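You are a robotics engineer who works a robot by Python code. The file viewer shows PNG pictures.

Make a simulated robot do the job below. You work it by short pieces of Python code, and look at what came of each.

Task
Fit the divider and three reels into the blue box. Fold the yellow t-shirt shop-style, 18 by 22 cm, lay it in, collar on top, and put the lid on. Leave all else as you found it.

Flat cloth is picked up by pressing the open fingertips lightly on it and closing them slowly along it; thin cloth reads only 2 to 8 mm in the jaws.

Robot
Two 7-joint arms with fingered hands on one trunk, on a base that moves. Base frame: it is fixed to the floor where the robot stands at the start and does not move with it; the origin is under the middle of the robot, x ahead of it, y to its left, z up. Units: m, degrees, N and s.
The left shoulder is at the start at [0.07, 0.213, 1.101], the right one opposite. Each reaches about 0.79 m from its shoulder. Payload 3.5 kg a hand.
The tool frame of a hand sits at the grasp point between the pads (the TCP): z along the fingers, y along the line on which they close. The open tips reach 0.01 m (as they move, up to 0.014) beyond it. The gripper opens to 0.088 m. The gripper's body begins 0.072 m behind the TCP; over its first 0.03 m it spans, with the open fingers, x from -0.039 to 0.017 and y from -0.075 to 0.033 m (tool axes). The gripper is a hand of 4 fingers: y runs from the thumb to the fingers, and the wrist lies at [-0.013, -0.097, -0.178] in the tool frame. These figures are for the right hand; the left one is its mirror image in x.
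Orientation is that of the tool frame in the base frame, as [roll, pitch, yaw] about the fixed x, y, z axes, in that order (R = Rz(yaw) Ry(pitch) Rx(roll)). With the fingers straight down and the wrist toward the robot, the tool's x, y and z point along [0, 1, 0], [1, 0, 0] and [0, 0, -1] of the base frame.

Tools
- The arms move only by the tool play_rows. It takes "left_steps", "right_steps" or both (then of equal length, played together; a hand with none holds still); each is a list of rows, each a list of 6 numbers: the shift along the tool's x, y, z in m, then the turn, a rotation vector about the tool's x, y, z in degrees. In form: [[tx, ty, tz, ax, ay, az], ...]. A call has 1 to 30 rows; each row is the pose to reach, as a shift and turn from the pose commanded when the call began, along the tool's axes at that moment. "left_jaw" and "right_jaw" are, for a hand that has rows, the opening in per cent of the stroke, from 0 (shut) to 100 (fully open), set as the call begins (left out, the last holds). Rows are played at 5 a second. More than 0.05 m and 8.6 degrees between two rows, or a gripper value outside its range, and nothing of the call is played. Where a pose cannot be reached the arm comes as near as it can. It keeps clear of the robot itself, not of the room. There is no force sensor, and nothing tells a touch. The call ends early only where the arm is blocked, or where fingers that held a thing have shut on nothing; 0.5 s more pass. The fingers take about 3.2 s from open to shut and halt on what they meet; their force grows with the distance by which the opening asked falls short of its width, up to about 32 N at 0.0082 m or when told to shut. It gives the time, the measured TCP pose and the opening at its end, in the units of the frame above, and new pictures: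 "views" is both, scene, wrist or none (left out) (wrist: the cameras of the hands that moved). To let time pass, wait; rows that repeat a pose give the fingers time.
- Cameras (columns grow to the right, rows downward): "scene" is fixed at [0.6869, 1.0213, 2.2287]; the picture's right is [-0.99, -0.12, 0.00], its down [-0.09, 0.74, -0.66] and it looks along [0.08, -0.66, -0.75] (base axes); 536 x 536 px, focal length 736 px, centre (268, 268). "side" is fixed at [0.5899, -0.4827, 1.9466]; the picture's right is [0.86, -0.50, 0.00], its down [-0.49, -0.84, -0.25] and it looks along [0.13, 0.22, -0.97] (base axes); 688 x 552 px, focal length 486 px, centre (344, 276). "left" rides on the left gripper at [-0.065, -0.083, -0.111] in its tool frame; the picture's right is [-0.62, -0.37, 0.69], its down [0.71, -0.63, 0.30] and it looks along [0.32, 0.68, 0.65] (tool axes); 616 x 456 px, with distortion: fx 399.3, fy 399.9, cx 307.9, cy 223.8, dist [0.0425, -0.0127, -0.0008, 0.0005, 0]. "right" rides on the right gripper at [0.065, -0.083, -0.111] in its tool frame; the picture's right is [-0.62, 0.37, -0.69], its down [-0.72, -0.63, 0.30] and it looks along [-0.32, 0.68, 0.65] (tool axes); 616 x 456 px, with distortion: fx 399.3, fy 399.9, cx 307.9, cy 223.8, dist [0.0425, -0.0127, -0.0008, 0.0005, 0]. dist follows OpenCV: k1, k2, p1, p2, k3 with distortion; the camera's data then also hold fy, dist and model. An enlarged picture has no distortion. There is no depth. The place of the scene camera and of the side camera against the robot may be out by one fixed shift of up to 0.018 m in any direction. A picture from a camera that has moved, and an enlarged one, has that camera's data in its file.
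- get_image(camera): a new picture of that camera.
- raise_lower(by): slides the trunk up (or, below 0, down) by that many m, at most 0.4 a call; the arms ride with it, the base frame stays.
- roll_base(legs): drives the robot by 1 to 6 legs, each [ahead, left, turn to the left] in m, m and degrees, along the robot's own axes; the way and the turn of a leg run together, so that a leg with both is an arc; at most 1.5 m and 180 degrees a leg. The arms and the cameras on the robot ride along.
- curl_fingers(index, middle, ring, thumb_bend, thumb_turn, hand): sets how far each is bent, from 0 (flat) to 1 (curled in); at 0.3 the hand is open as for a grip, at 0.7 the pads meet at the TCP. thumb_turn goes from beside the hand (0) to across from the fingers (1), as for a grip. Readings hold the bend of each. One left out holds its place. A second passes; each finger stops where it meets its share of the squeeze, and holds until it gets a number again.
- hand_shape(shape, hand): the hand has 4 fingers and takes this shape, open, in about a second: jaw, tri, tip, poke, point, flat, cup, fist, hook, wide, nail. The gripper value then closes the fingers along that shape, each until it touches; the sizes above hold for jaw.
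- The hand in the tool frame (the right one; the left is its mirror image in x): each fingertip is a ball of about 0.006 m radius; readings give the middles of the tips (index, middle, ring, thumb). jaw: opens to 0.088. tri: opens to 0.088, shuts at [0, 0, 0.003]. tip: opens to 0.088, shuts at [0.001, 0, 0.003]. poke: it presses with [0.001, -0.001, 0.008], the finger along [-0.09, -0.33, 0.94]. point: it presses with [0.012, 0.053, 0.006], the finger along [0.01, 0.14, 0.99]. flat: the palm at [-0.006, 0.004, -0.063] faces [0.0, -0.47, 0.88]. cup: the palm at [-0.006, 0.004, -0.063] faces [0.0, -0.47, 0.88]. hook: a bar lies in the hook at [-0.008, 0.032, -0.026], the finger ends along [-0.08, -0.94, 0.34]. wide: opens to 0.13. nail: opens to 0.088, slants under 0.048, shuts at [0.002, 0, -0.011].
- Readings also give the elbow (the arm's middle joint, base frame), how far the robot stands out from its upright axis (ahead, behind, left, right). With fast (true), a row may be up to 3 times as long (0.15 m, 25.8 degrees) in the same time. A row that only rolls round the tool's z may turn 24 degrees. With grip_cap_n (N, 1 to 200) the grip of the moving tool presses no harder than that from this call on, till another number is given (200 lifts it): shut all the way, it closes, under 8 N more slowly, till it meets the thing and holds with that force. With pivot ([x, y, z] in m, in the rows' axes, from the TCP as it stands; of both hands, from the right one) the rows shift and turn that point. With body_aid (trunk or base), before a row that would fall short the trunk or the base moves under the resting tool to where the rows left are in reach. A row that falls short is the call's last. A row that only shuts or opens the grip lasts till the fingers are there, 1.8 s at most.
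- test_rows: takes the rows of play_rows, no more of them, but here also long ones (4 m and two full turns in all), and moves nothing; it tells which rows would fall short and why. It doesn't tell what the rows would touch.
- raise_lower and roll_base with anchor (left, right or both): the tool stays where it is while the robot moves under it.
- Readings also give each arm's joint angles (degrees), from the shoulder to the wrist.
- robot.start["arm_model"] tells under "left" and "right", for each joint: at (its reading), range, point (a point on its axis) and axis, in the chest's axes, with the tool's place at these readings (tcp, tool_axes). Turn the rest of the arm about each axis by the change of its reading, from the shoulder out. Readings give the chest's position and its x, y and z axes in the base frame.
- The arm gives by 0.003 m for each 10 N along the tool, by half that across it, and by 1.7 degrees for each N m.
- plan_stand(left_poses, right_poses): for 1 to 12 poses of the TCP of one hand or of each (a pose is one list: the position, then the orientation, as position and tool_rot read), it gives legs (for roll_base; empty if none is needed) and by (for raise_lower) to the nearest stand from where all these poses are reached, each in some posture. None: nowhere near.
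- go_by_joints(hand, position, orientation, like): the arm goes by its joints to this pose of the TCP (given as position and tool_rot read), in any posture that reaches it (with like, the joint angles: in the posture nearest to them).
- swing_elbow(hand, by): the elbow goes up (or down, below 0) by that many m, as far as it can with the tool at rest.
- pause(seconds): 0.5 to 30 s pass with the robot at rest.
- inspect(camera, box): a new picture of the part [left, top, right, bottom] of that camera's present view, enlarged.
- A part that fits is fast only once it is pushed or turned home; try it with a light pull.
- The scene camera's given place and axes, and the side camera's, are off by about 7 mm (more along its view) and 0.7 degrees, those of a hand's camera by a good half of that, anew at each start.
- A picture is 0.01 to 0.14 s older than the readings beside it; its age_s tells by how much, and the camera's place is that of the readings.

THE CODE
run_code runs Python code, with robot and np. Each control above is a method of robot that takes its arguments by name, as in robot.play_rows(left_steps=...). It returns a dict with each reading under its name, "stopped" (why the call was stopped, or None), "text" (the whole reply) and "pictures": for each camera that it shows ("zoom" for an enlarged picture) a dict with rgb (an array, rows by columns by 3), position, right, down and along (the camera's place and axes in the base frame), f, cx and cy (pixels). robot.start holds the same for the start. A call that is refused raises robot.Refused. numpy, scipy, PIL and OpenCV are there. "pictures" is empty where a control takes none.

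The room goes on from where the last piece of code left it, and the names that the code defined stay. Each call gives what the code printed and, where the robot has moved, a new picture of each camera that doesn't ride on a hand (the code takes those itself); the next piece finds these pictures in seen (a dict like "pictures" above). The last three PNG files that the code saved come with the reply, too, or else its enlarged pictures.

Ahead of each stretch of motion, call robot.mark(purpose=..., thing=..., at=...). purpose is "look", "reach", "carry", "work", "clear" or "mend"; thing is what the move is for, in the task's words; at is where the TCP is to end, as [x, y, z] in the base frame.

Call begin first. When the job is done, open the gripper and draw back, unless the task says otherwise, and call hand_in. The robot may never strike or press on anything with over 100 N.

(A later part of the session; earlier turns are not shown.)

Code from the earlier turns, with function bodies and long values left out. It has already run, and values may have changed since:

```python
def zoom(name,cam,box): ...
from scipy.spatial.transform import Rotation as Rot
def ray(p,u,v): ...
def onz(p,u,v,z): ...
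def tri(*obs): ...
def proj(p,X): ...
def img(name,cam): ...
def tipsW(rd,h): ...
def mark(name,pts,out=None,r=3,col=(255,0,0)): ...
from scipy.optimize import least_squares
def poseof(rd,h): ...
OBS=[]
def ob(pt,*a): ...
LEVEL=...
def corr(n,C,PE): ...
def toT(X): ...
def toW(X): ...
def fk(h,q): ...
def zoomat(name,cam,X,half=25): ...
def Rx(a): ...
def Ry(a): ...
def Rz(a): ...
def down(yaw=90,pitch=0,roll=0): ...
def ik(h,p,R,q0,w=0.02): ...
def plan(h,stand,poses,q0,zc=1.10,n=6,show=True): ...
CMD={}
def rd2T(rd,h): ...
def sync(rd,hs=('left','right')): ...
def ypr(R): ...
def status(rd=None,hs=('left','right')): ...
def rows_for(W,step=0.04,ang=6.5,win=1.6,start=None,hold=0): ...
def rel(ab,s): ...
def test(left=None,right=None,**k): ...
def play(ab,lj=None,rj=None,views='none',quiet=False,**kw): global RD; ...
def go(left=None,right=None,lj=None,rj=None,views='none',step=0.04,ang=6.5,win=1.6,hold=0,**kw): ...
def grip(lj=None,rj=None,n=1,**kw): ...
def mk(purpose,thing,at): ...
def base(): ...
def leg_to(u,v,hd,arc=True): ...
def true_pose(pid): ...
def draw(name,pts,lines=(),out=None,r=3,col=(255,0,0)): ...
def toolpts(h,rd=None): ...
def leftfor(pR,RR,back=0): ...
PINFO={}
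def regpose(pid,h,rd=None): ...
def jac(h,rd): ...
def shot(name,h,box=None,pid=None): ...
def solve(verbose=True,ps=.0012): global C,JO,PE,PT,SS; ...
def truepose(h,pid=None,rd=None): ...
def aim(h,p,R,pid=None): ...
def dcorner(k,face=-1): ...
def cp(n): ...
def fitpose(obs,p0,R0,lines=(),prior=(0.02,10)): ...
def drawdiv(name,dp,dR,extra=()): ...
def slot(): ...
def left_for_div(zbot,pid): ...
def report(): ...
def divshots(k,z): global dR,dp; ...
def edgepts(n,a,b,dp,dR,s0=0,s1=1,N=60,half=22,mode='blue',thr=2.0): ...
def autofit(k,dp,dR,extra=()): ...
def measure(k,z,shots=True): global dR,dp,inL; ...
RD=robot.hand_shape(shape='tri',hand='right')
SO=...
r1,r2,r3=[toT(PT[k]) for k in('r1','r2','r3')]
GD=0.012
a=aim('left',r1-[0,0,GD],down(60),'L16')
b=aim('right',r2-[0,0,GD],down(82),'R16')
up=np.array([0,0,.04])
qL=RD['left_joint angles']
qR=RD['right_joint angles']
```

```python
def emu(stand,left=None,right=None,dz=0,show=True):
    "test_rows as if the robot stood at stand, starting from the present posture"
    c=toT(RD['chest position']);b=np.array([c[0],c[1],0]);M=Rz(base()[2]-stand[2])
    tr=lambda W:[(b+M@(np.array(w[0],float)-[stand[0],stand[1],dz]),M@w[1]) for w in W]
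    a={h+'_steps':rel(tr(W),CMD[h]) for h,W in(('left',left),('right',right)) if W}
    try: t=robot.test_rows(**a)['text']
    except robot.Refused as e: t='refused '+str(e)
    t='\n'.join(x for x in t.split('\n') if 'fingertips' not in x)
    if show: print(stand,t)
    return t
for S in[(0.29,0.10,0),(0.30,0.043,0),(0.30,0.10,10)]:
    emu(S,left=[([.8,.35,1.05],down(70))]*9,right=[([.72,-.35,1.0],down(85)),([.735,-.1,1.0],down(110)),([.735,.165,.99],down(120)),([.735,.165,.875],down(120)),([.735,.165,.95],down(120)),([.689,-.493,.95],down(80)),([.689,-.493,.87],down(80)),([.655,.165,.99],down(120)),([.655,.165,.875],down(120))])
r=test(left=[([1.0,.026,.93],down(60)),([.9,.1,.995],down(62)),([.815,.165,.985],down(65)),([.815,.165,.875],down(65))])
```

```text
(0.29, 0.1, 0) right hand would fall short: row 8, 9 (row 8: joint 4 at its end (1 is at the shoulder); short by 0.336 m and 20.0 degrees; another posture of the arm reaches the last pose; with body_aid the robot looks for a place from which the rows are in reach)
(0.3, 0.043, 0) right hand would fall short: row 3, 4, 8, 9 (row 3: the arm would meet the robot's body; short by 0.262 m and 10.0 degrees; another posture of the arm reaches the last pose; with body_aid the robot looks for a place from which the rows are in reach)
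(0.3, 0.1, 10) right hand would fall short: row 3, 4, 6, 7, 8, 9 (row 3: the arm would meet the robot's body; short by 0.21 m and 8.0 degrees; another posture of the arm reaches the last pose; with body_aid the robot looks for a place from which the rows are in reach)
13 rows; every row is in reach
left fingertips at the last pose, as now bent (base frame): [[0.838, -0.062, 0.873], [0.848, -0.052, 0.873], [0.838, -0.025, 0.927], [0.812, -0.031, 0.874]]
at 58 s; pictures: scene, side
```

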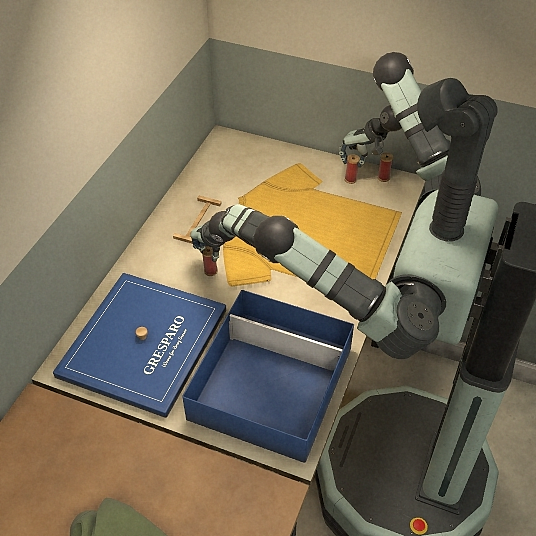

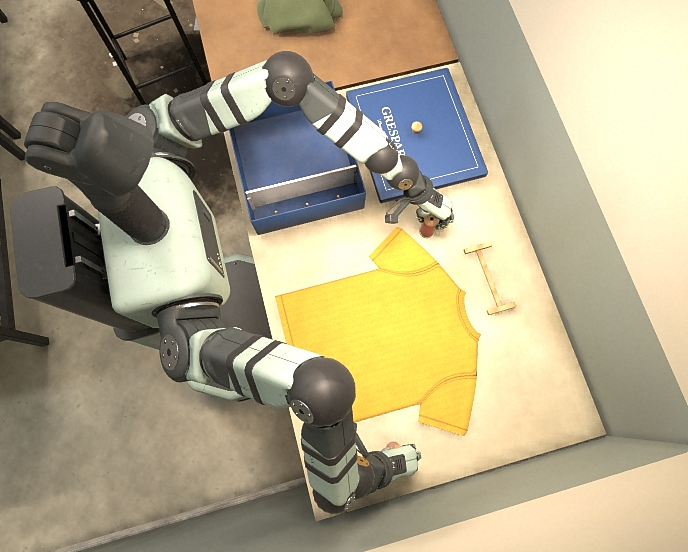

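```python
for S in[(0.27,0.10,0),(0.22,0.10,0),(0.22,0.05,0),(0.25,0.12,0)]:
  for y in(120,105):
    emu(S,left=[([.8,.40,1.05],down(70))]*13,right=[([.75,-.35,1.0],down(85)),([.80,-.1,.99],down(105)),([.735,.165,.985],down(y)),([.735,.165,.875],down(y)),([.735,.165,.95],down(y)),([.77,-.15,.95],down(100)),([.689,-.493,.92],down(80)),([.689,-.493,.87],down(80)),([.689,-.47,.92],down(80)),([.77,-.15,.97],down(100)),([.72,.08,.985],down(y)),([.655,.165,.985],down(y)),([.655,.165,.875],down(y))])
```

```text
(0.27, 0.1, 0) every row is in reach
(0.27, 0.1, 0) every row is in reach
(0.22, 0.1, 0) every row is in reach
(0.22, 0.1, 0) every row is in reach
(0.22, 0.05, 0) every row is in reach
(0.22, 0.05, 0) right hand would fall short: row 3 (row 3: the arm would meet the robot's body; short by 0.021 m and 0.0 degrees; another posture of the arm reaches the last pose; with body_aid the robot looks for a place from which the rows are in reach)
(0.25, 0.12, 0) every row is in reach
(0.25, 0.12, 0) every row is in reach
at 58 s; pictures: scene, side
```

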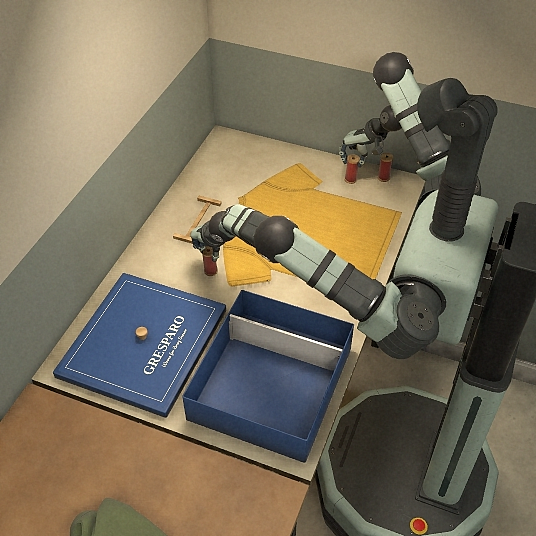

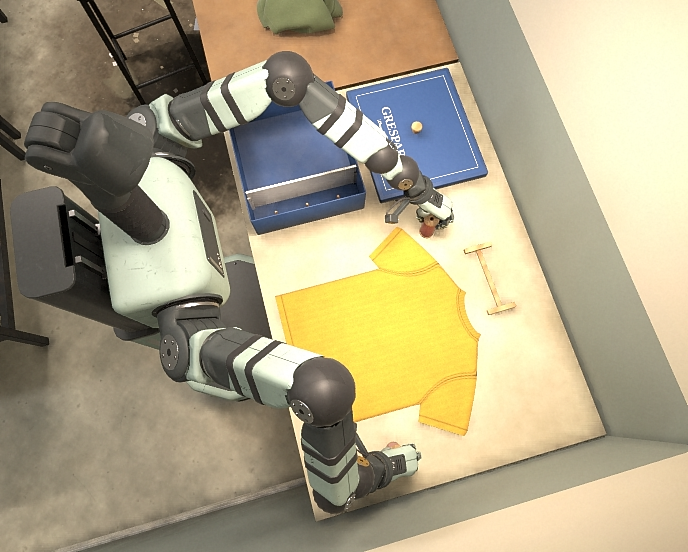

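```python
pl,Rl=CMD['left'];pr,Rr=CMD['right']
mk('carry','reels',[.815,.165,.985])
go(left=[(pl+[0,0,.04],Rl,.02),([.99,.05,.975],down(65)),([.955,.098,.985],down(70))],right=[(pr+[0,0,.04],Rr,.02),([.82,-.42,.975],down(86)),([.89,-.36,.985],down(90))],step=.03,win=2)
RD=robot.roll_base(legs=[[-0.14,0.067,0]]);sync(RD);status()
print(RD['left_fingertips'],RD['right_fingertips'])
shot('L19','left')
zoomat('s19','side',toW(CMD['left'][0]+[0,0,-.04]),46)
zoomat('c19','scene',toW(CMD['left'][0]+[0,0,-.02]),45)
```

```text
t 60.7 stopped None base T [0.3958 0.0471] 0.27 chest z 1.1012
  left [0.9536 0.0988 0.9863] [69.8  0.1  0. ] w 0.0274 err [-1.4  0.8  1.3] [-0.  -0.1 -0.2] elbow [0.67 0.3  1.31] q [140.  12.  40. 101.  30.  -8. -20.]
  right [ 0.8887 -0.3584  0.9866] [89.9 -0.2 -0.1] w 0.0261 err [-1.3  1.6  1.6] [ 0.1  0.2 -0.1] elbow [ 0.66 -0.19  1.32] q [142.  -1. -56. 107. -54.  -5. -13.]
t 62.7 stopped None base T [0.2568 0.1146] -0.13 chest z 1.1013
  left [0.8143 0.1661 0.9864] [69.7  0.1  0.1] w 0.0274 err [0. 0. 0.] [0. 0. 0.] elbow [0.53 0.37 1.31] q [140.  12.  40. 101.  30.  -8. -20.]
  right [ 0.7485 -0.2913  0.9866] [89.8  0.1 -0.1] w 0.0261 err [0. 0. 0.] [0. 0. 0.] elbow [ 0.52 -0.12  1.32] q [142.  -1. -56. 107. -54.  -5. -13.]
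[[-0.0066, 0.0164, 0.0036], [0.0072, 0.0178, 0.0028], [0.0209, -0.0031, -0.055], [-0.0014, -0.0221, 0.0031]] [[0.0083, 0.0185, 0.0031], [-0.0076, 0.0174, 0.0045], [-0.0211, -0.0042, -0.0546], [-0.0003, -0.0227, 0.0037]]
at 63 s; pictures: scene, side, L19.png, s19.png, c19.png
```

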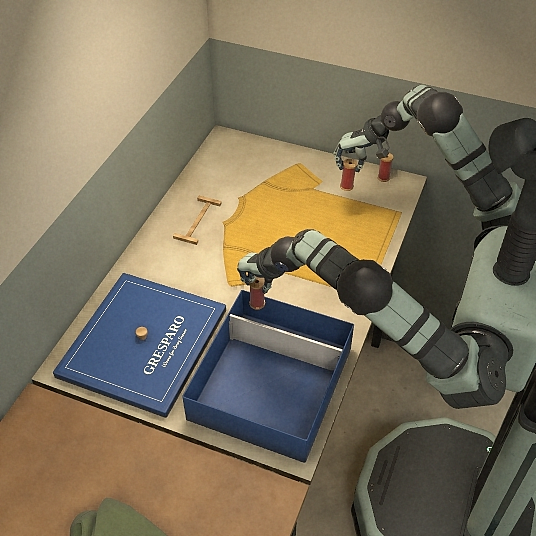

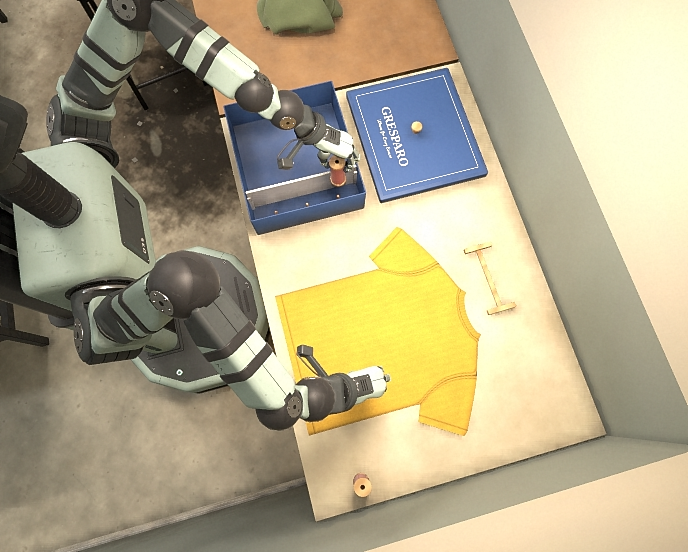

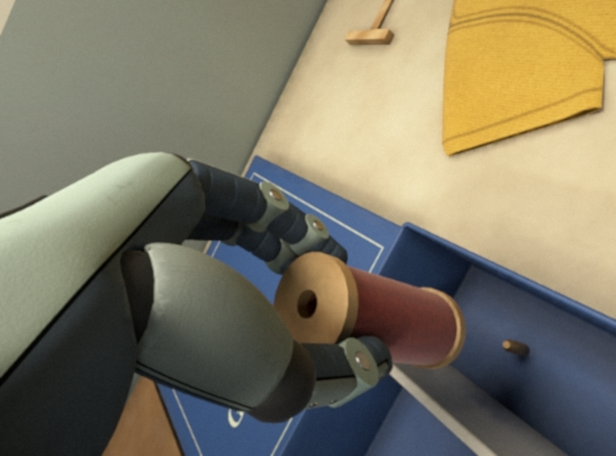

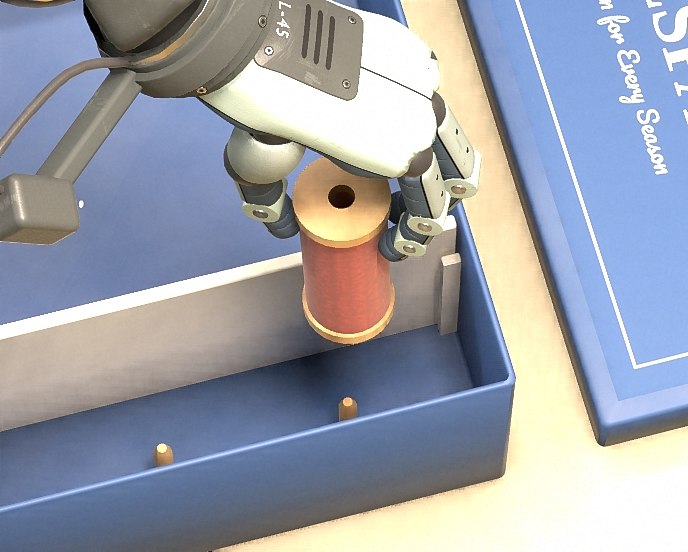

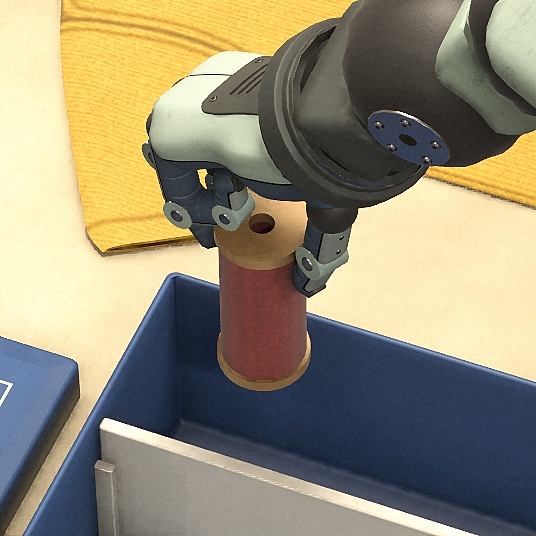

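```python
for k,(n,u,v) in {'P1':('s19',347.5,401),'P2':('s19',162,448.5)}.items(): print(k,toT(onz(cp(n),u,v,PT[k][2])),toT(PT[k]))
for k,(n,u,v) in {'P1':('bx16',487,302),'P2':('bx16',353.5,336),'P3':('bx16',218.5,369)}.items(): print(k,toT(onz(cp(n),u,v,PT[k][2])),toT(PT[k]))
RL,RR_=0.080,0.018
def fitreel(holes,rim,top0,rad=RR_,toprim=()):
    cps={o[0]:cp(o[0]) for o in list(holes)+list(rim)+list(toprim)};th=np.linspace(0,2*np.pi,361)
    def geo(x):
        ax=np.array([x[3],x[4],-1]);ax/=np.linalg.norm(ax);return top0+x[:3],ax
    def circ(c,ax,r):
        e1=np.cross(ax,[1,0,0]);e1/=np.linalg.norm(e1);e2=np.cross(ax,e1);return c+r*(np.outer(np.cos(th),e1)+np.outer(np.sin(th),e2))
    def dist(n,u,v,c,ax,r):
        o,d=ray(cps[n],u,v);o=toT(o);d=toT(d);P=circ(c,ax,r)-o;zc=P@d;Q=(P-np.outer(zc,d))/zc[:,None];D=np.linalg.norm(Q,axis=1);i=D[:-1].argmin()
        t=Q[i+1]-Q[i-1 if i else -2];t/=np.linalg.norm(t);nn=np.cross(t,d);return Q[i]@nn*cps[n]['f']
    def f(x):
        t,ax=geo(x);r=[]
        for n,u,v in holes: r+=list(proj(cps[n],toW(t))-[u,v])
        for n,u,v in rim: r.append(dist(n,u,v,t+ax*RL,ax,rad+x[5]))
        for n,u,v in toprim: r.append(dist(n,u,v,t,ax,rad+x[5]))
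        return np.r_[r,x[:3]/.005,x[3:5]/.1,x[5]/.0005]
    s=least_squares(f,np.zeros(6),x_scale=.003,diff_step=None);t,ax=geo(s.x)
    print('res',s.fun[:-6].round(1),'r',rad+s.x[5]);print('top',t,'bottom',t+ax*RL,'tilt',np.degrees(s.x[3:5]).round(2))
    return t,ax
SO+=[('L19',1,'s19',353,21),('L19',0,'s19',348,84),('L19',2,'s19',268,51),('L19',1,'c19',213,98)]
ob('l4',('L19',383,248,1.5));ob('l3',('L19',253,173,1.5));ob('slvLo',('L19',447,153,3));ob('P1n',('s19',347.5,401),('L19',507,345,1));PT['P1n']=PT['P1'].copy();LEVEL[0][0].append('P1n')
ob('rt19',('s19',341,196),('c19',261,223),('L19',307,303,1));PT['rt19']=toW(CMD['left'][0]+[0,0,.012])
solve();print(toT(PT['P1n']),toT(PT['rt19']))
t,ax=fitreel([('s19',341,196),('c19',261,223),('L19',307,303)],[('s19',352,344),('s19',304,306),('s19',396,300),('c19',264,390),('c19',218,355),('c19',311,355),('L19',466,328)],toT(PT['rt19']))
```

```text
P1 [0.814  0.1648 0.8344] [0.8151 0.1648 0.8344]
P2 [0.7341 0.1644 0.8343] [0.735  0.1648 0.8343]
P1 [0.8144 0.1643 0.8344] [0.8151 0.1648 0.8344]
P2 [0.7343 0.164  0.8343] [0.735  0.1648 0.8343]
P3 [0.6544 0.1645 0.8343] [0.6552 0.1646 0.8343]
rms 0.49273869228276757
big ('R4', 0, 'c4_scene', 368, 167) [-2.5735 -1.4781]
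L0 [ 3.4  1.6 -0.2] [ 0.14 -0.56  0.31] rest [ 0.2 -0.1  0.3]
L1 [ 4.2 -0.5 -2.8] [0.21 0.59 0.83] rest [ 0.6 -0.2  0.5]
L16 [ 2.9  1.7 -2.3] [ 0.32 -0.64  0.58] rest [-0.1 -0.1 -0.5]
L17 [ 1.6  1.4 -2.8] [ 0.35 -0.52  0.46] rest [-0.8 -0.2 -0.9]
L19 [ 2.7  2.4 -1.8] [ 0.48 -0.52  0.55] rest [-0.4  0.3 -0.3]
L4 [ 3.7 -0.3 -3.3] [0.18 0.57 0.83] rest [ 0.1  0.  -0. ]
L7 [ 3.5 -1.  -3.5] [0.36 0.51 0.77] rest [ 0.5 -0.5  0.4]
L8 [ 3.   2.6 -2.9] [ 0.54 -0.11  1.07] rest [ 0.1  0.8 -0.1]
R0 [ 0.6 -0.8 -0.9] [ 0.16 -0.2  -0.26] rest [ 0.9 -0.1  0.7]
R1 [-1.2 -4.3 -3.4] [-0.02  0.12 -0.09] rest [-0.8 -1.2 -1. ]
R16 [-1.7 -0.7 -1.3] [-0.07 -0.14 -0.34] rest [-0.4  0.2  0.3]
R17 [-2.7 -1.1 -1.9] [-0.03  0.04 -0.37] rest [-0.6 -0.  -0.4]
R4 [ 1.2 -0.5 -0.3] [ 0.17  0.26 -0.43] rest [0.6 0.6 0.6]
R7 [ 0.7 -0.3 -0.7] [ 0.27  0.29 -0.57] rest [0.1 0.6 0.2]
{'left': array([-0.25, -0.25, -0.21, -0.21,  0.29,  0.7 ,  0.1 ]), 'right': array([-0.18,  0.21, -0.17,  0.2 , -0.06,  0.34, -0.1 ])}
[0.8141 0.1645 0.834 ] [0.815  0.1704 0.9982]
res [ 0.8  0.4  0.6  0.3 -0.4  0.5  0.2  0.6 -0.5 -0.6  0.6 -0.6  0.3] r 0.01799300304557322
top [0.815  0.1705 0.9982] bottom [0.8164 0.1673 0.9182] tilt [ 1.05 -2.35]
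at 63 s; pictures: none, as the robot has not moved
```

```python
def reel_in(h,pid,t,ax):
    tp,tR=truepose(h,pid);return tR.T@(t+ax*RL-tp),tR.T@ax
def reel_to(h,pid,inh,peg,z,yaw=None):
    tp,tR=truepose(h,pid)
    if yaw is not None: tR=down(yaw)
    a=tR@inh[1];v=np.cross(a,[0,0,-1]);R=Rot.from_rotvec(v/max(np.linalg.norm(v),1e-9)*np.arcsin(np.linalg.norm(v))).as_matrix()@tR
    return aim(h,np.array([peg[0],peg[1],z])-R@inh[0],R,pid)
inh=reel_in('left','L19',t,ax);P1=toT(PT['P1n'])
a=reel_to('left','L19',inh,P1,0.895);b=reel_to('left','L19',inh,P1,0.838)
mk('carry','reel',b[0])
go(left=[(*a,.012),(*b,.018)])
def circpts(c,r,n=16): return [toW(np.array(c)+r*np.array([np.cos(a),np.sin(a),0])) for a in np.linspace(0,2*np.pi,n,endpoint=False)]
def reelshots(k,h,pid,peg,zb):
    n=h[0].upper()+k;regpose(n,h);PE[n]=PE[pid]+(PINFO[n][1]-PINFO[pid][1])@JO[h]
    shot(n,h,[240,200,550,430] if h=='left' else [66,200,376,430],n)
    zoomat('s'+k,'side',toW([peg[0],peg[1],zb+.04]),35);zoomat('c'+k,'scene',toW([peg[0],peg[1],zb+.06]),35)
    pts=circpts([peg[0],peg[1],zb],RR_)+[toW([peg[0],peg[1],zb+RL]),toW([peg[0],peg[1],.834])]
    for m in(n,'s'+k,'c'+k): draw(m,pts,r=2,col=(0,255,0))
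reelshots('20','left','L19',P1,.838)
```

```text
t 64.4 stopped None base T [0.2568 0.1146] -0.13 chest z 1.1013
  left [0.8129 0.1603 0.9061] [69.7 -1.6 -1.6] w 0.0271 err [-0.2 -0.4 -0. ] [-0.2 -0.   0. ] elbow [0.57 0.35 1.28] q [131.   8.  37. 101.  27.   1. -19.]
at 64 s; pictures: scene, side, L20.png, s20.png, c20.png
```

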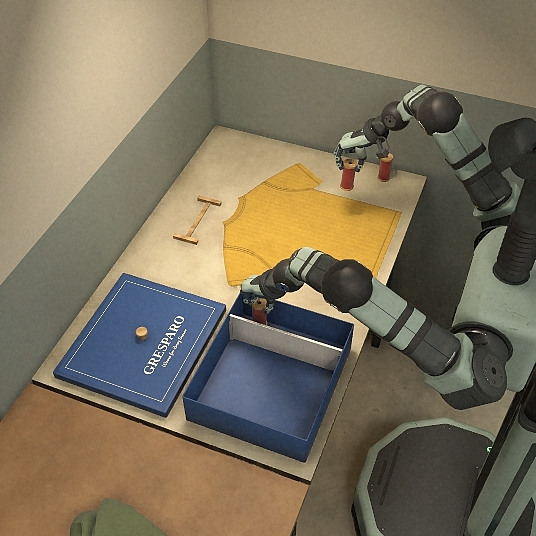

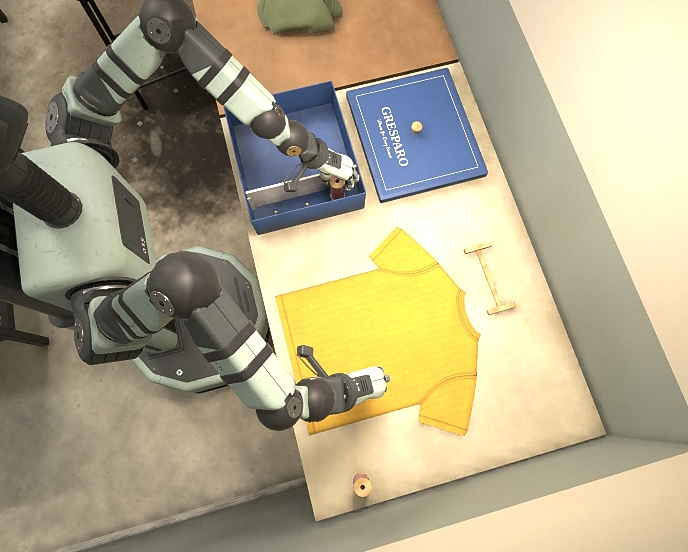

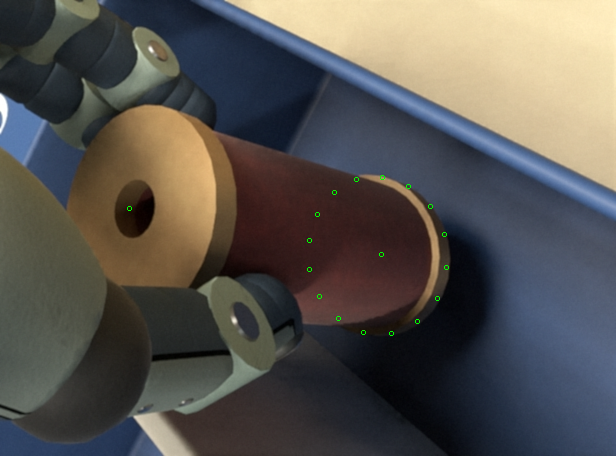

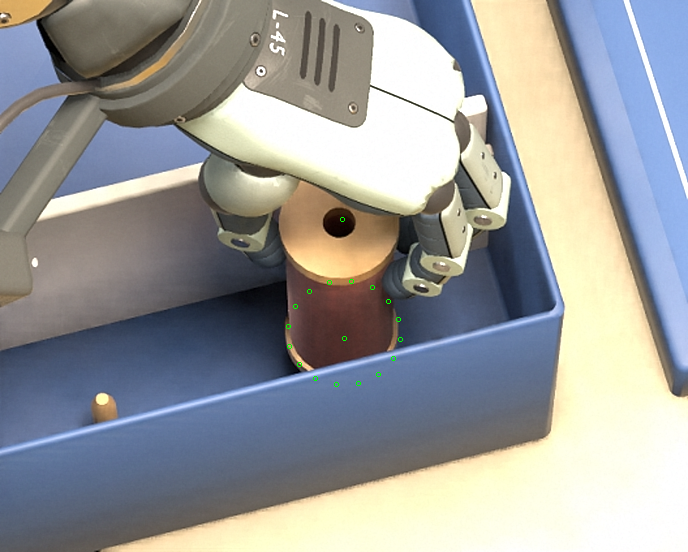

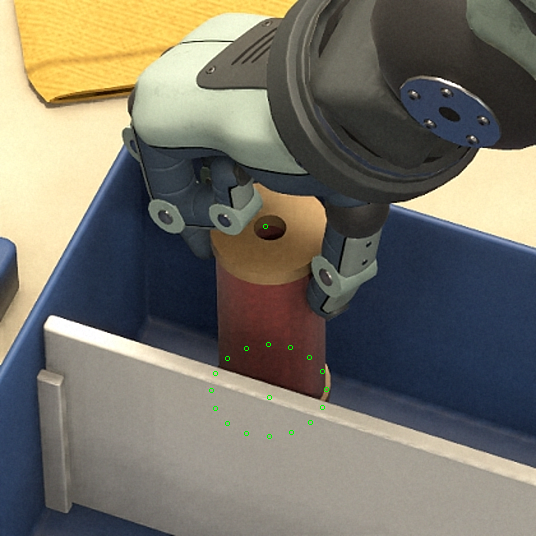

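```python
p,R=CMD['left'];p=p+[.001,.0003,0]
mk('work','reel',p+[0,0,-.034])
go(left=[(p+[0,0,-.008],R,.005),(p+[0,0,-.028],R,.009),(p+[0,0,-.034],R,.005)],win=1.3)
reelshots('21','left','L19',P1,.8065)
```

```text
t 66.3 stopped None base T [0.2568 0.1146] -0.13 chest z 1.1014
  left [0.8148 0.1604 0.8743] [69.9 -1.4 -1.6] w 0.0278 err [ 0.7 -0.6  2.2] [-0.2 -0.2  0.2] elbow [0.58 0.34 1.26] q [127.   7.  36. 100.  26.   5. -20.]
at 66 s; pictures: scene, side, L21.png, s21.png, c21.png
```

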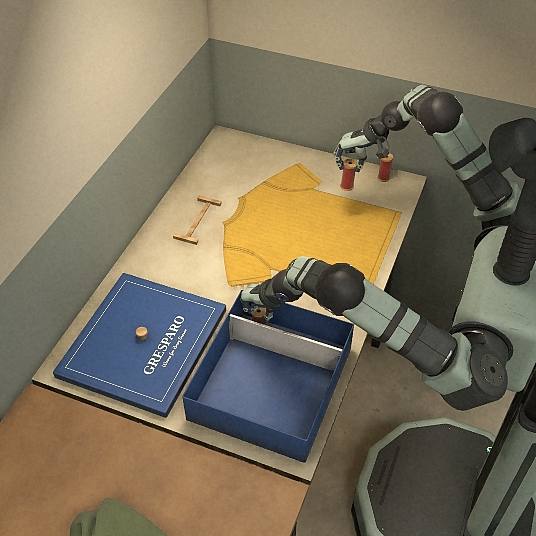

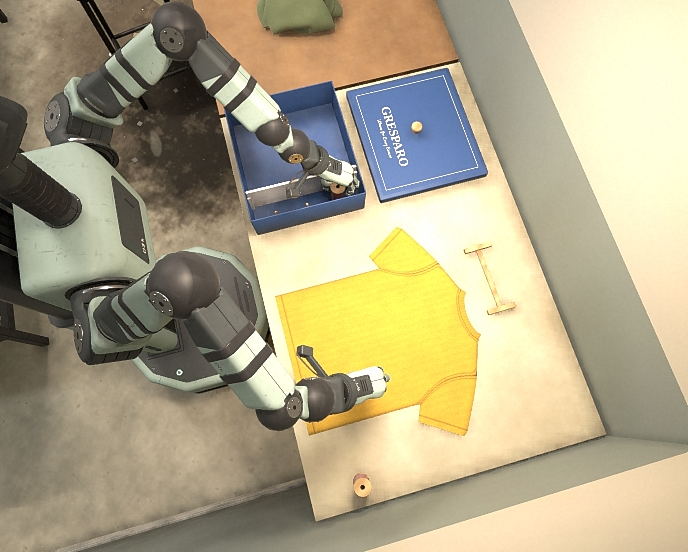

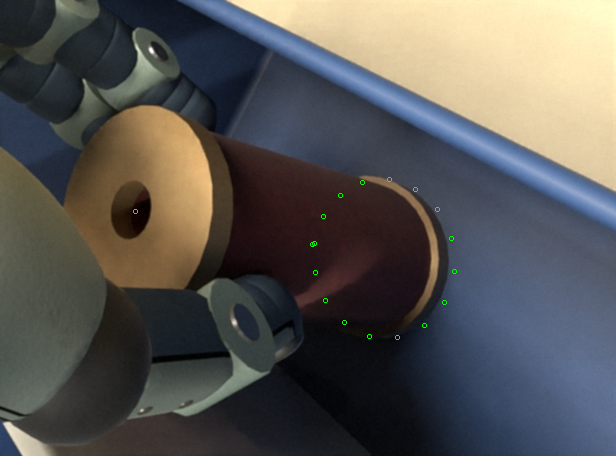

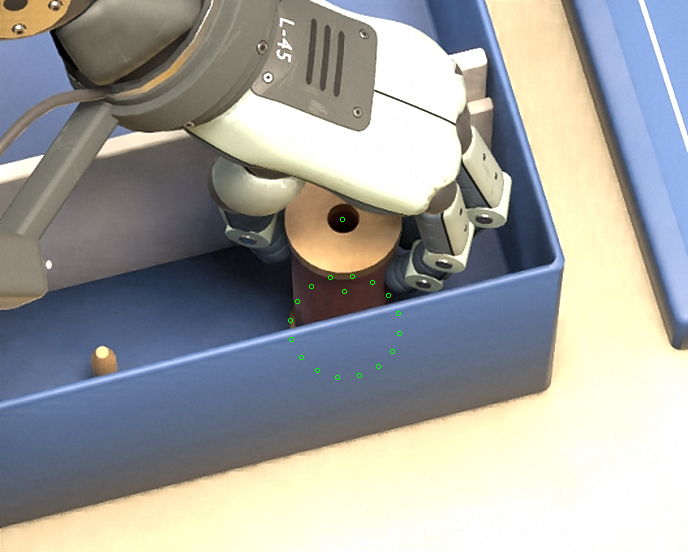

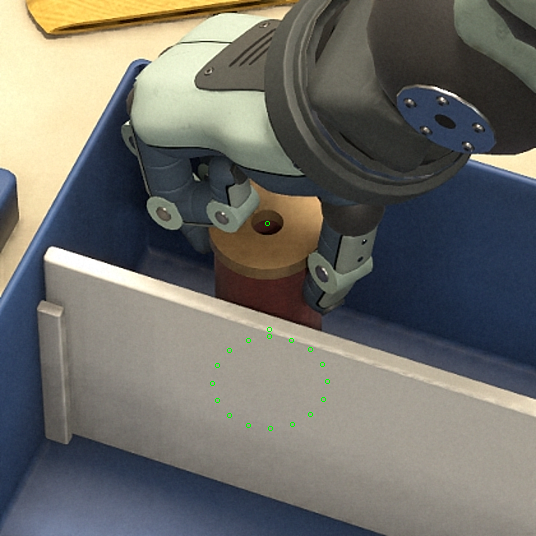

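```python
p,R=CMD['left'];P2=np.array([0.7342,0.1644])
Lw=[(p+[0,0,.05],R,.02),([.78,.26,.99],down(72)),([.68,.44,1.0],down(75)),([.62,.50,1.0],down(75))]
Rw=[(CMD['right'][0]+[.005,.02,0],down(92)),([.79,-.13,.987],down(100)),([.77,.08,.987],down(112)),([.735,.163,.982],down(115))]
r=test(left=Lw,right=Rw)
if 'every row' in r['text']:
    mk('clear','reel',p+[0,0,.05])
    go(left=[(p+[0,0,.002],R,.002)],lj=50,win=1,hold=2)
    mk('carry','reel',Rw[-1][0])
    go(left=Lw,right=Rw,step=.035,win=2)
    shot('R22','right')
    zoomat('s22','side',toW(CMD['right'][0]+[0,0,-.02]),46)
    zoomat('c22','scene',toW(CMD['right'][0]+[0,0,-.0]),45)
```

```text
16 rows; every row is in reach
left fingertips at the last pose, as now bent (base frame): [[0.737, 0.311, 0.997], [0.745, 0.324, 0.998], [0.733, 0.347, 1.055], [0.706, 0.337, 0.997]]
right fingertips at the last pose, as now bent (base frame): [[0.768, -0.018, 0.978], [0.771, -0.032, 0.977], [0.751, -0.05, 1.036], [0.729, -0.033, 0.978]]
t 68.4 stopped None base T [0.2568 0.1146] -0.13 chest z 1.1013
  left [0.8139 0.1605 0.874 ] [69.8 -1.6 -1.6] w 0.0433 err [-0.3 -0.4 -0.1] [-0.2 -0.   0.1] elbow [0.58 0.34 1.26] q [127.   7.  36. 100.  26.   5. -20.]
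t 73.8 stopped None base T [0.2568 0.1146] -0.13 chest z 1.1013
  left [0.6199 0.4995 0.9996] [75.1  0.2 -0.1] w 0.0433 err [-0.1 -0.5 -0.4] [ 0.  -0.2  0.1] elbow [0.4  0.39 1.38] q [169.   8. -58. 130. -43. -18. -51.]
  right [0.7346 0.1623 0.9818] [115.1   0.3   0.2] w 0.0256 err [-0.4 -0.7 -0.2] [-0.1 -0.4  0.1] elbow [ 0.48 -0.04  1.35] q [153.  -9.  38. 109.  15.  -6.   2.]
at 74 s; pictures: scene, side, R22.png, s22.png, c22.png
```

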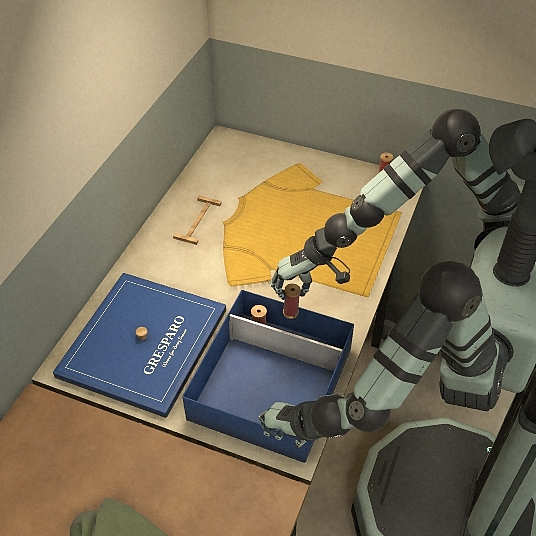

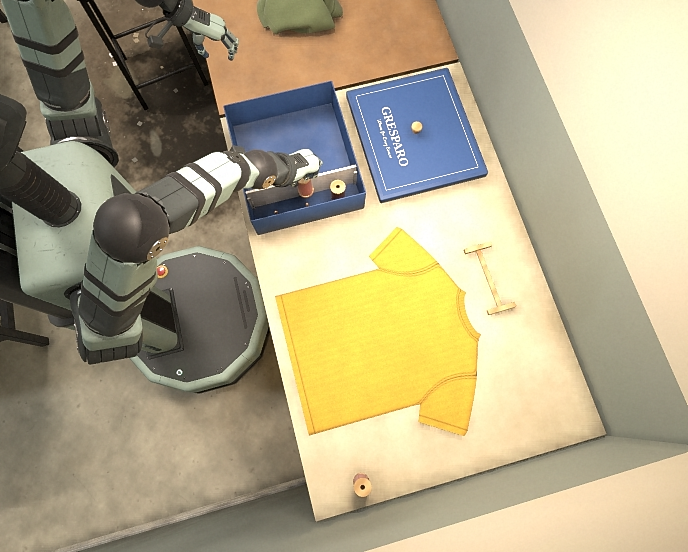

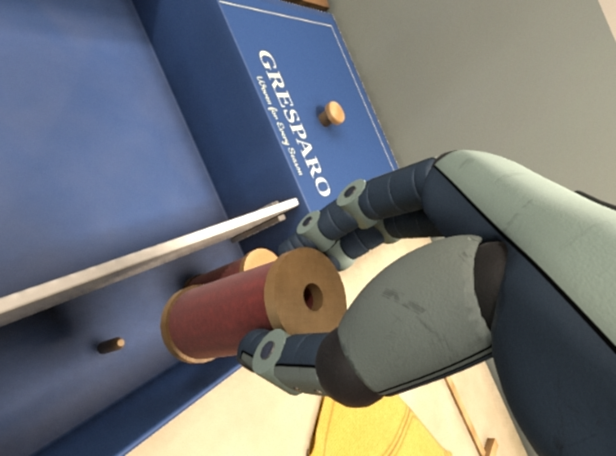

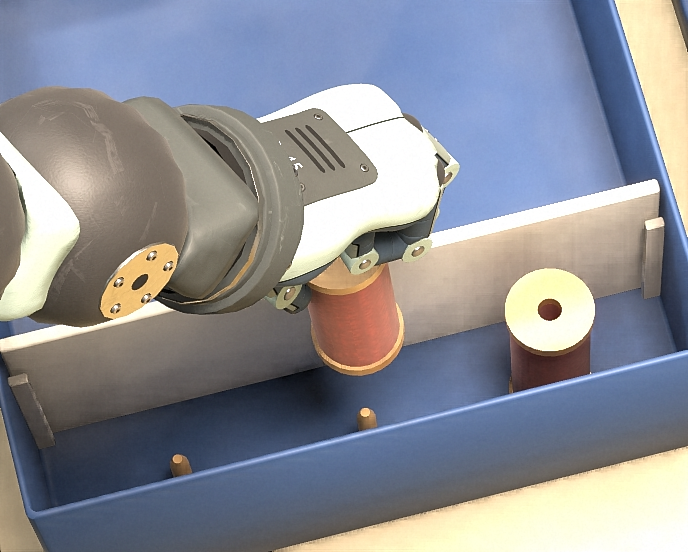

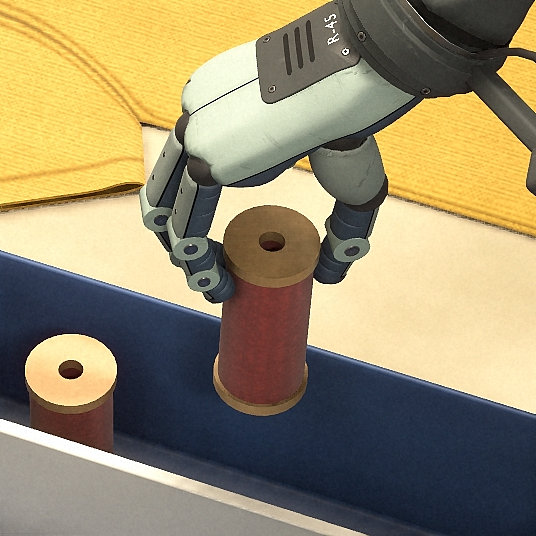

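```python
SO+=[('R22',0,'s22',318,117),('R22',1,'s22',364,168),('R22',0,'c22',272,89),('R22',1,'c22',267,39),('R22',2,'c22',346,51)]
ob('P2n',('s22',365,412),('R22',121,342.5,1));PT['P2n']=PT['P2'].copy();LEVEL[0][0].append('P2n')
ob('knob',('R22',335,112,2));ob('l2',('R22',333,26,1.5))
ob('rt22',('c22',272,241),('R22',314,297,1));PT['rt22']=toW(CMD['right'][0]+[0,0,.012])
ob('q1',('c22',70.5,369),('s22',549.5,309.5));PT['q1']=PT['P1n']+[0,0,.052]
solve(False);print(toT(PT['P2n']),toT(PT['rt22']),toT(PT['q1']),PE['R22'][:3])
P3=toT(onz(cp('s22'),178.5,459,PT['P2n'][2]));print('P3',P3)
t,ax=fitreel([('c22',272,241),('R22',314,297)],[('s22',362,375),('s22',313,338),('s22',404,328),('c22',259,415.5),('c22',213,377),('c22',307.5,380),('R22',161,326),('R22',190,363)],toT(PT['rt22']))
```

```text
[0.7344 0.1641 0.8337] [0.7348 0.1597 0.9942] [0.8145 0.1643 0.8871] [ 0.0013 -0.0009  0.0009]
P3 [0.655  0.1639 0.8337]
res [-0.2 -0.2 -0.3 -0.   0.2  0.7  0.1 -0.7  0.  -0.7  0.5 -0.2] r 0.017957690686697378
top [0.7349 0.1597 0.9941] bottom [0.737  0.1618 0.9141] tilt [1.5  1.51]
at 74 s; pictures: none, as the robot has not moved
```

```python
def seat(h,pid,inh,peg):
    a=reel_to(h,pid,inh,peg,0.895);b=reel_to(h,pid,inh,peg,0.839);c=reel_to(h,pid,inh,peg,0.827);d=reel_to(h,pid,inh,peg,0.811);e=reel_to(h,pid,inh,peg,0.8045)
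    mk('carry','reel',c[0])
    go(**{h:[(*a,.012),(*b,.018),(*c,.006)]})
    if (rd2T(RD,h)[0]-CMD[h][0])[2]<0.0012:
        mk('work','reel',e[0]);go(**{h:[(*d,.009),(*e,.005)]},win=1.2)
    else: print('resists')
inh=reel_in('right','R22',t,ax);P2=toT(PT['P2n'])
seat('right','R22',inh,P2)
reelshots('23','right','R22',P2,.8068)
```

```text
t 75.9 stopped None base T [0.2568 0.1146] -0.13 chest z 1.1006
  right [0.7344 0.1666 0.8945] [115.1  -2.    0.9] w 0.0256 err [ 0.2 -0.5 -0.4] [-0.1 -0.1  0.1] elbow [ 0.53 -0.02  1.3 ] q [140. -13.  37. 108.  19.   3.   1.]
t 77.1 stopped None base T [0.2568 0.1146] -0.13 chest z 1.1021
  right [0.7343 0.1665 0.8743] [115.2  -1.8   0.8] w 0.0256 err [ 0.  -0.6  1.9] [ 0.  -0.2  0.2] elbow [ 0.55 -0.02  1.29] q [135. -12.  38. 107.  22.   7.  -1.]
at 77 s; pictures: scene, side, R23.png, s23.png, c23.png
```

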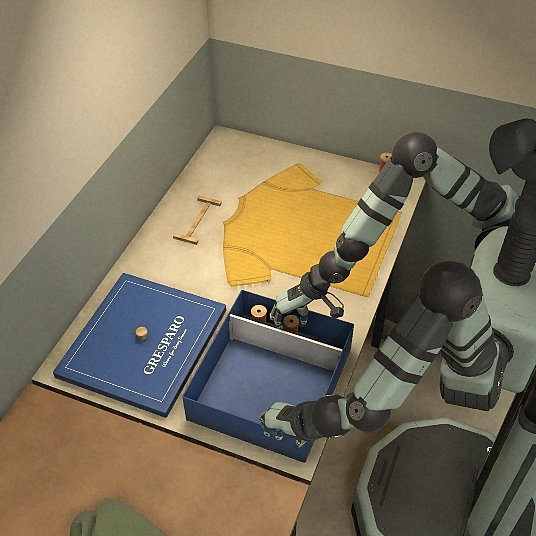

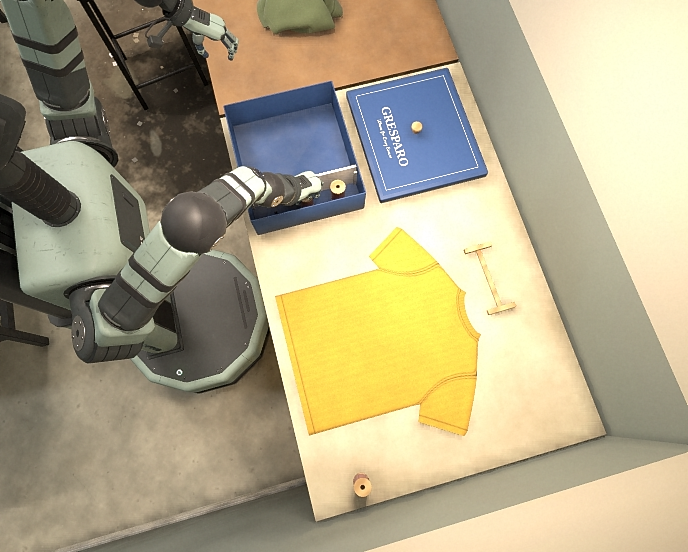

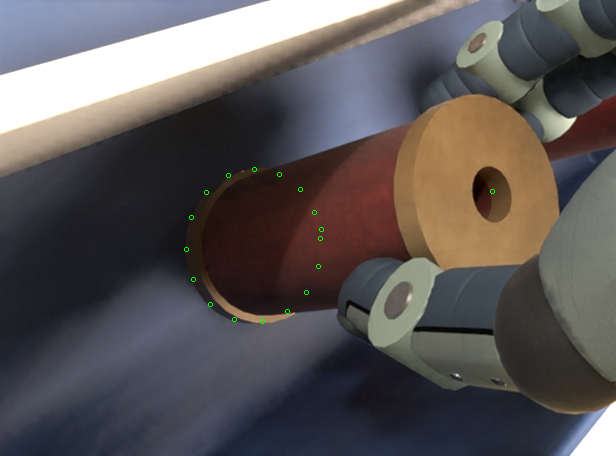

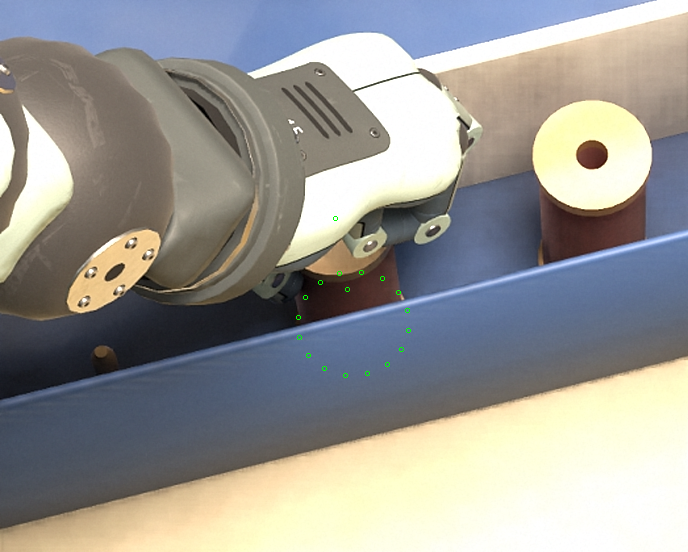

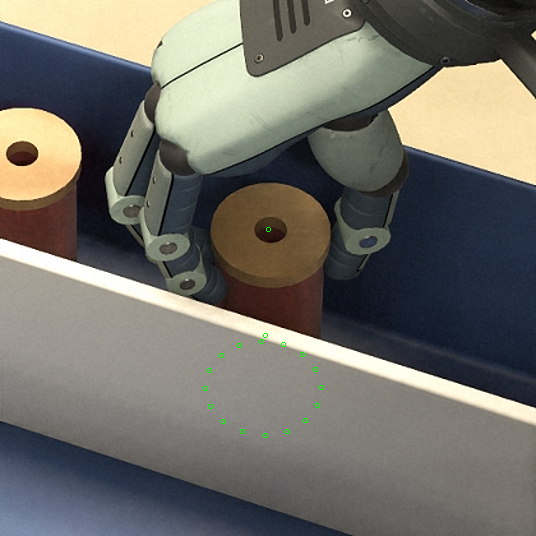

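```python
p,R=CMD['right'];r3=toT(PT['r3'])
a=(r3-[0,0,GD]+[.002,.001,.002],down(76))
Rw=[(p+[0,0,.05],R,.02),([.765,.05,.96],down(110)),([.78,-.18,.96],down(98)),([.71,-.44,.945],down(80)),(a[0]+[0,0,.035],a[1],.02)]
r=test(right=Rw)
if 'every row' in r['text']:
    mk('clear','reel',p+[0,0,.05])
    go(right=[(p+[0,0,.002],R,.002)],rj=50,win=1,hold=2)
    mk('reach','reel',a[0])
    go(right=Rw,step=.04,win=2)
    shot('R24','right')
    zoomat('s24','side',toW(CMD['right'][0]+[0,0,.05]),46)
    zoomat('c24','scene',toW(CMD['right'][0]+[0,0,.03]),45)
```

```text
24 rows; every row is in reach
right fingertips at the last pose, as now bent (base frame): [[0.563, -0.654, 0.905], [0.557, -0.667, 0.904], [0.531, -0.669, 0.963], [0.524, -0.641, 0.905]]
t 79.3 stopped None base T [0.2568 0.1146] -0.13 chest z 1.102
  right [0.7341 0.1662 0.8735] [115.2  -2.    0.8] w 0.0437 err [-0.1 -0.8 -0.9] [-0.1 -0.   0.2] elbow [ 0.55 -0.02  1.29] q [135. -12.  38. 107.  22.   7.  -0.]
t 85.3 stopped None base T [0.2568 0.1146] -0.13 chest z 1.1007
  right [ 0.692  -0.4925  0.9086] [76.2  0.   0.3] w 0.0437 err [0.1 0.  0.7] [-0.3  0.1  0.2] elbow [ 0.42 -0.32  1.27] q [157.  46. -41.  88. -12. -16. -41.]
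at 85 s; pictures: scene, side, R24.png, s24.png, c24.png
```

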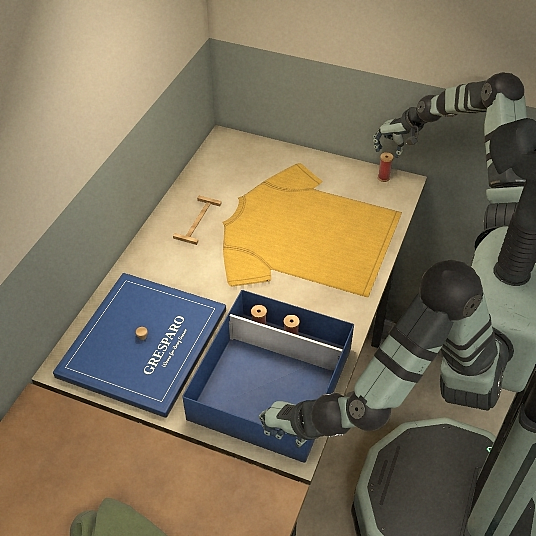

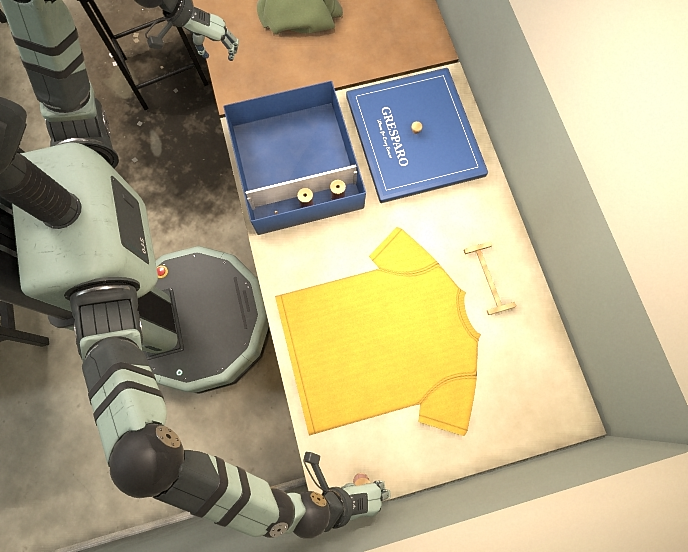

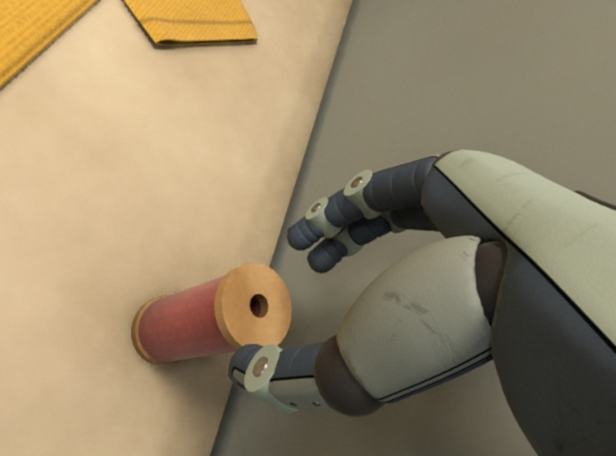

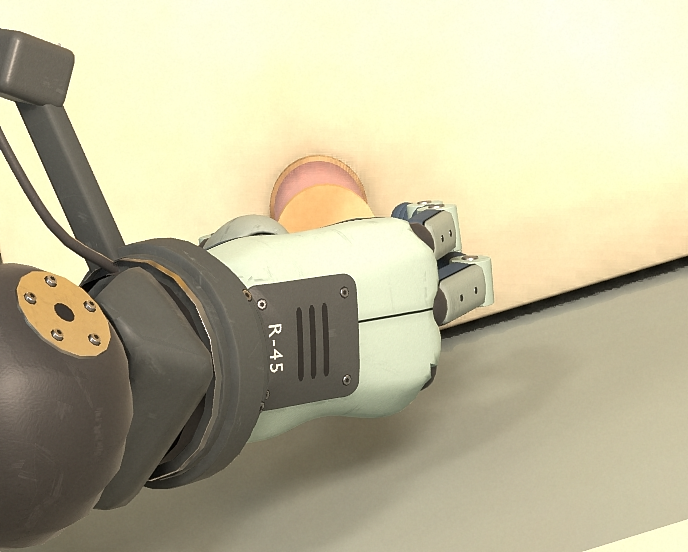

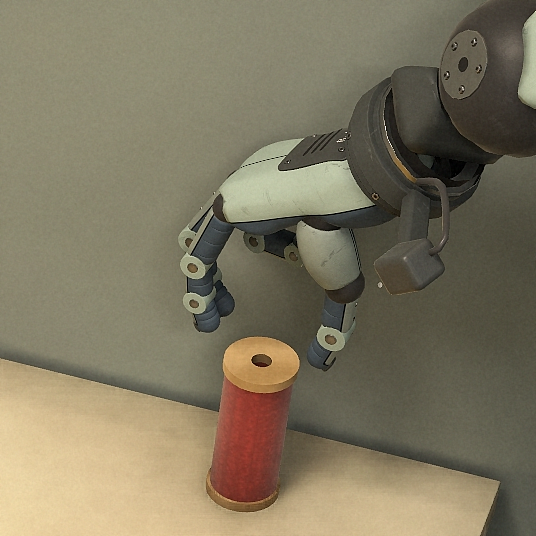

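```python
SO+=[('R24',0,'s24',345,293),('R24',1,'s24',346,380),('R24',2,'s24',261,304),('R24',0,'c24',288,166),('R24',2,'c24',341,149)]
ob('r3',('R24',259,305,1),('c24',261,360.5));ob('slvRi',('R24',157,43,2));ob('slvRo',('R24',256,40,2))
solve(False);r3=toT(PT['r3']);print(r3,truepose('right','R24')[0])
a=aim('right',r3-[0,0,GD],down(76),'R24')
mk('reach','reel',a[0])
go(right=[(a[0]+[0,0,.025],a[1],.005),(*a,.012)],rj=70)
grip(rj=0,n=2,grip_cap_n=12)
print(RD['right_fingertips'])
shot('R25','right')
```

```text
[ 0.6898 -0.494   0.8827] [ 0.6895 -0.4928  0.9035]
t 86.8 stopped None base T [0.2568 0.1146] -0.13 chest z 1.1007
  right [ 0.6919 -0.4937  0.8749] [76.2  0.  -0.5] w 0.0613 err [-0.3  0.  -0.1] [ 0.1 -0.1  0.1] elbow [ 0.43 -0.34  1.25] q [153.  50. -39.  86. -14. -14. -42.]
t 89.3 stopped None base T [0.2568 0.1146] -0.13 chest z 1.1007
  right [ 0.6921 -0.4936  0.8754] [76.2  0.  -0.5] w 0.0266 err [-0.1  0.1  0.4] [ 0.1 -0.1  0.1] elbow [ 0.43 -0.34  1.25] q [153.  50. -39.  86. -14. -14. -42.]
[[0.0063, 0.0178, 0.0038], [-0.0079, 0.0175, 0.0025], [-0.0206, -0.0058, -0.0513], [0.0, -0.0233, 0.0023]]
at 89 s; pictures: scene, side, R25.png
```

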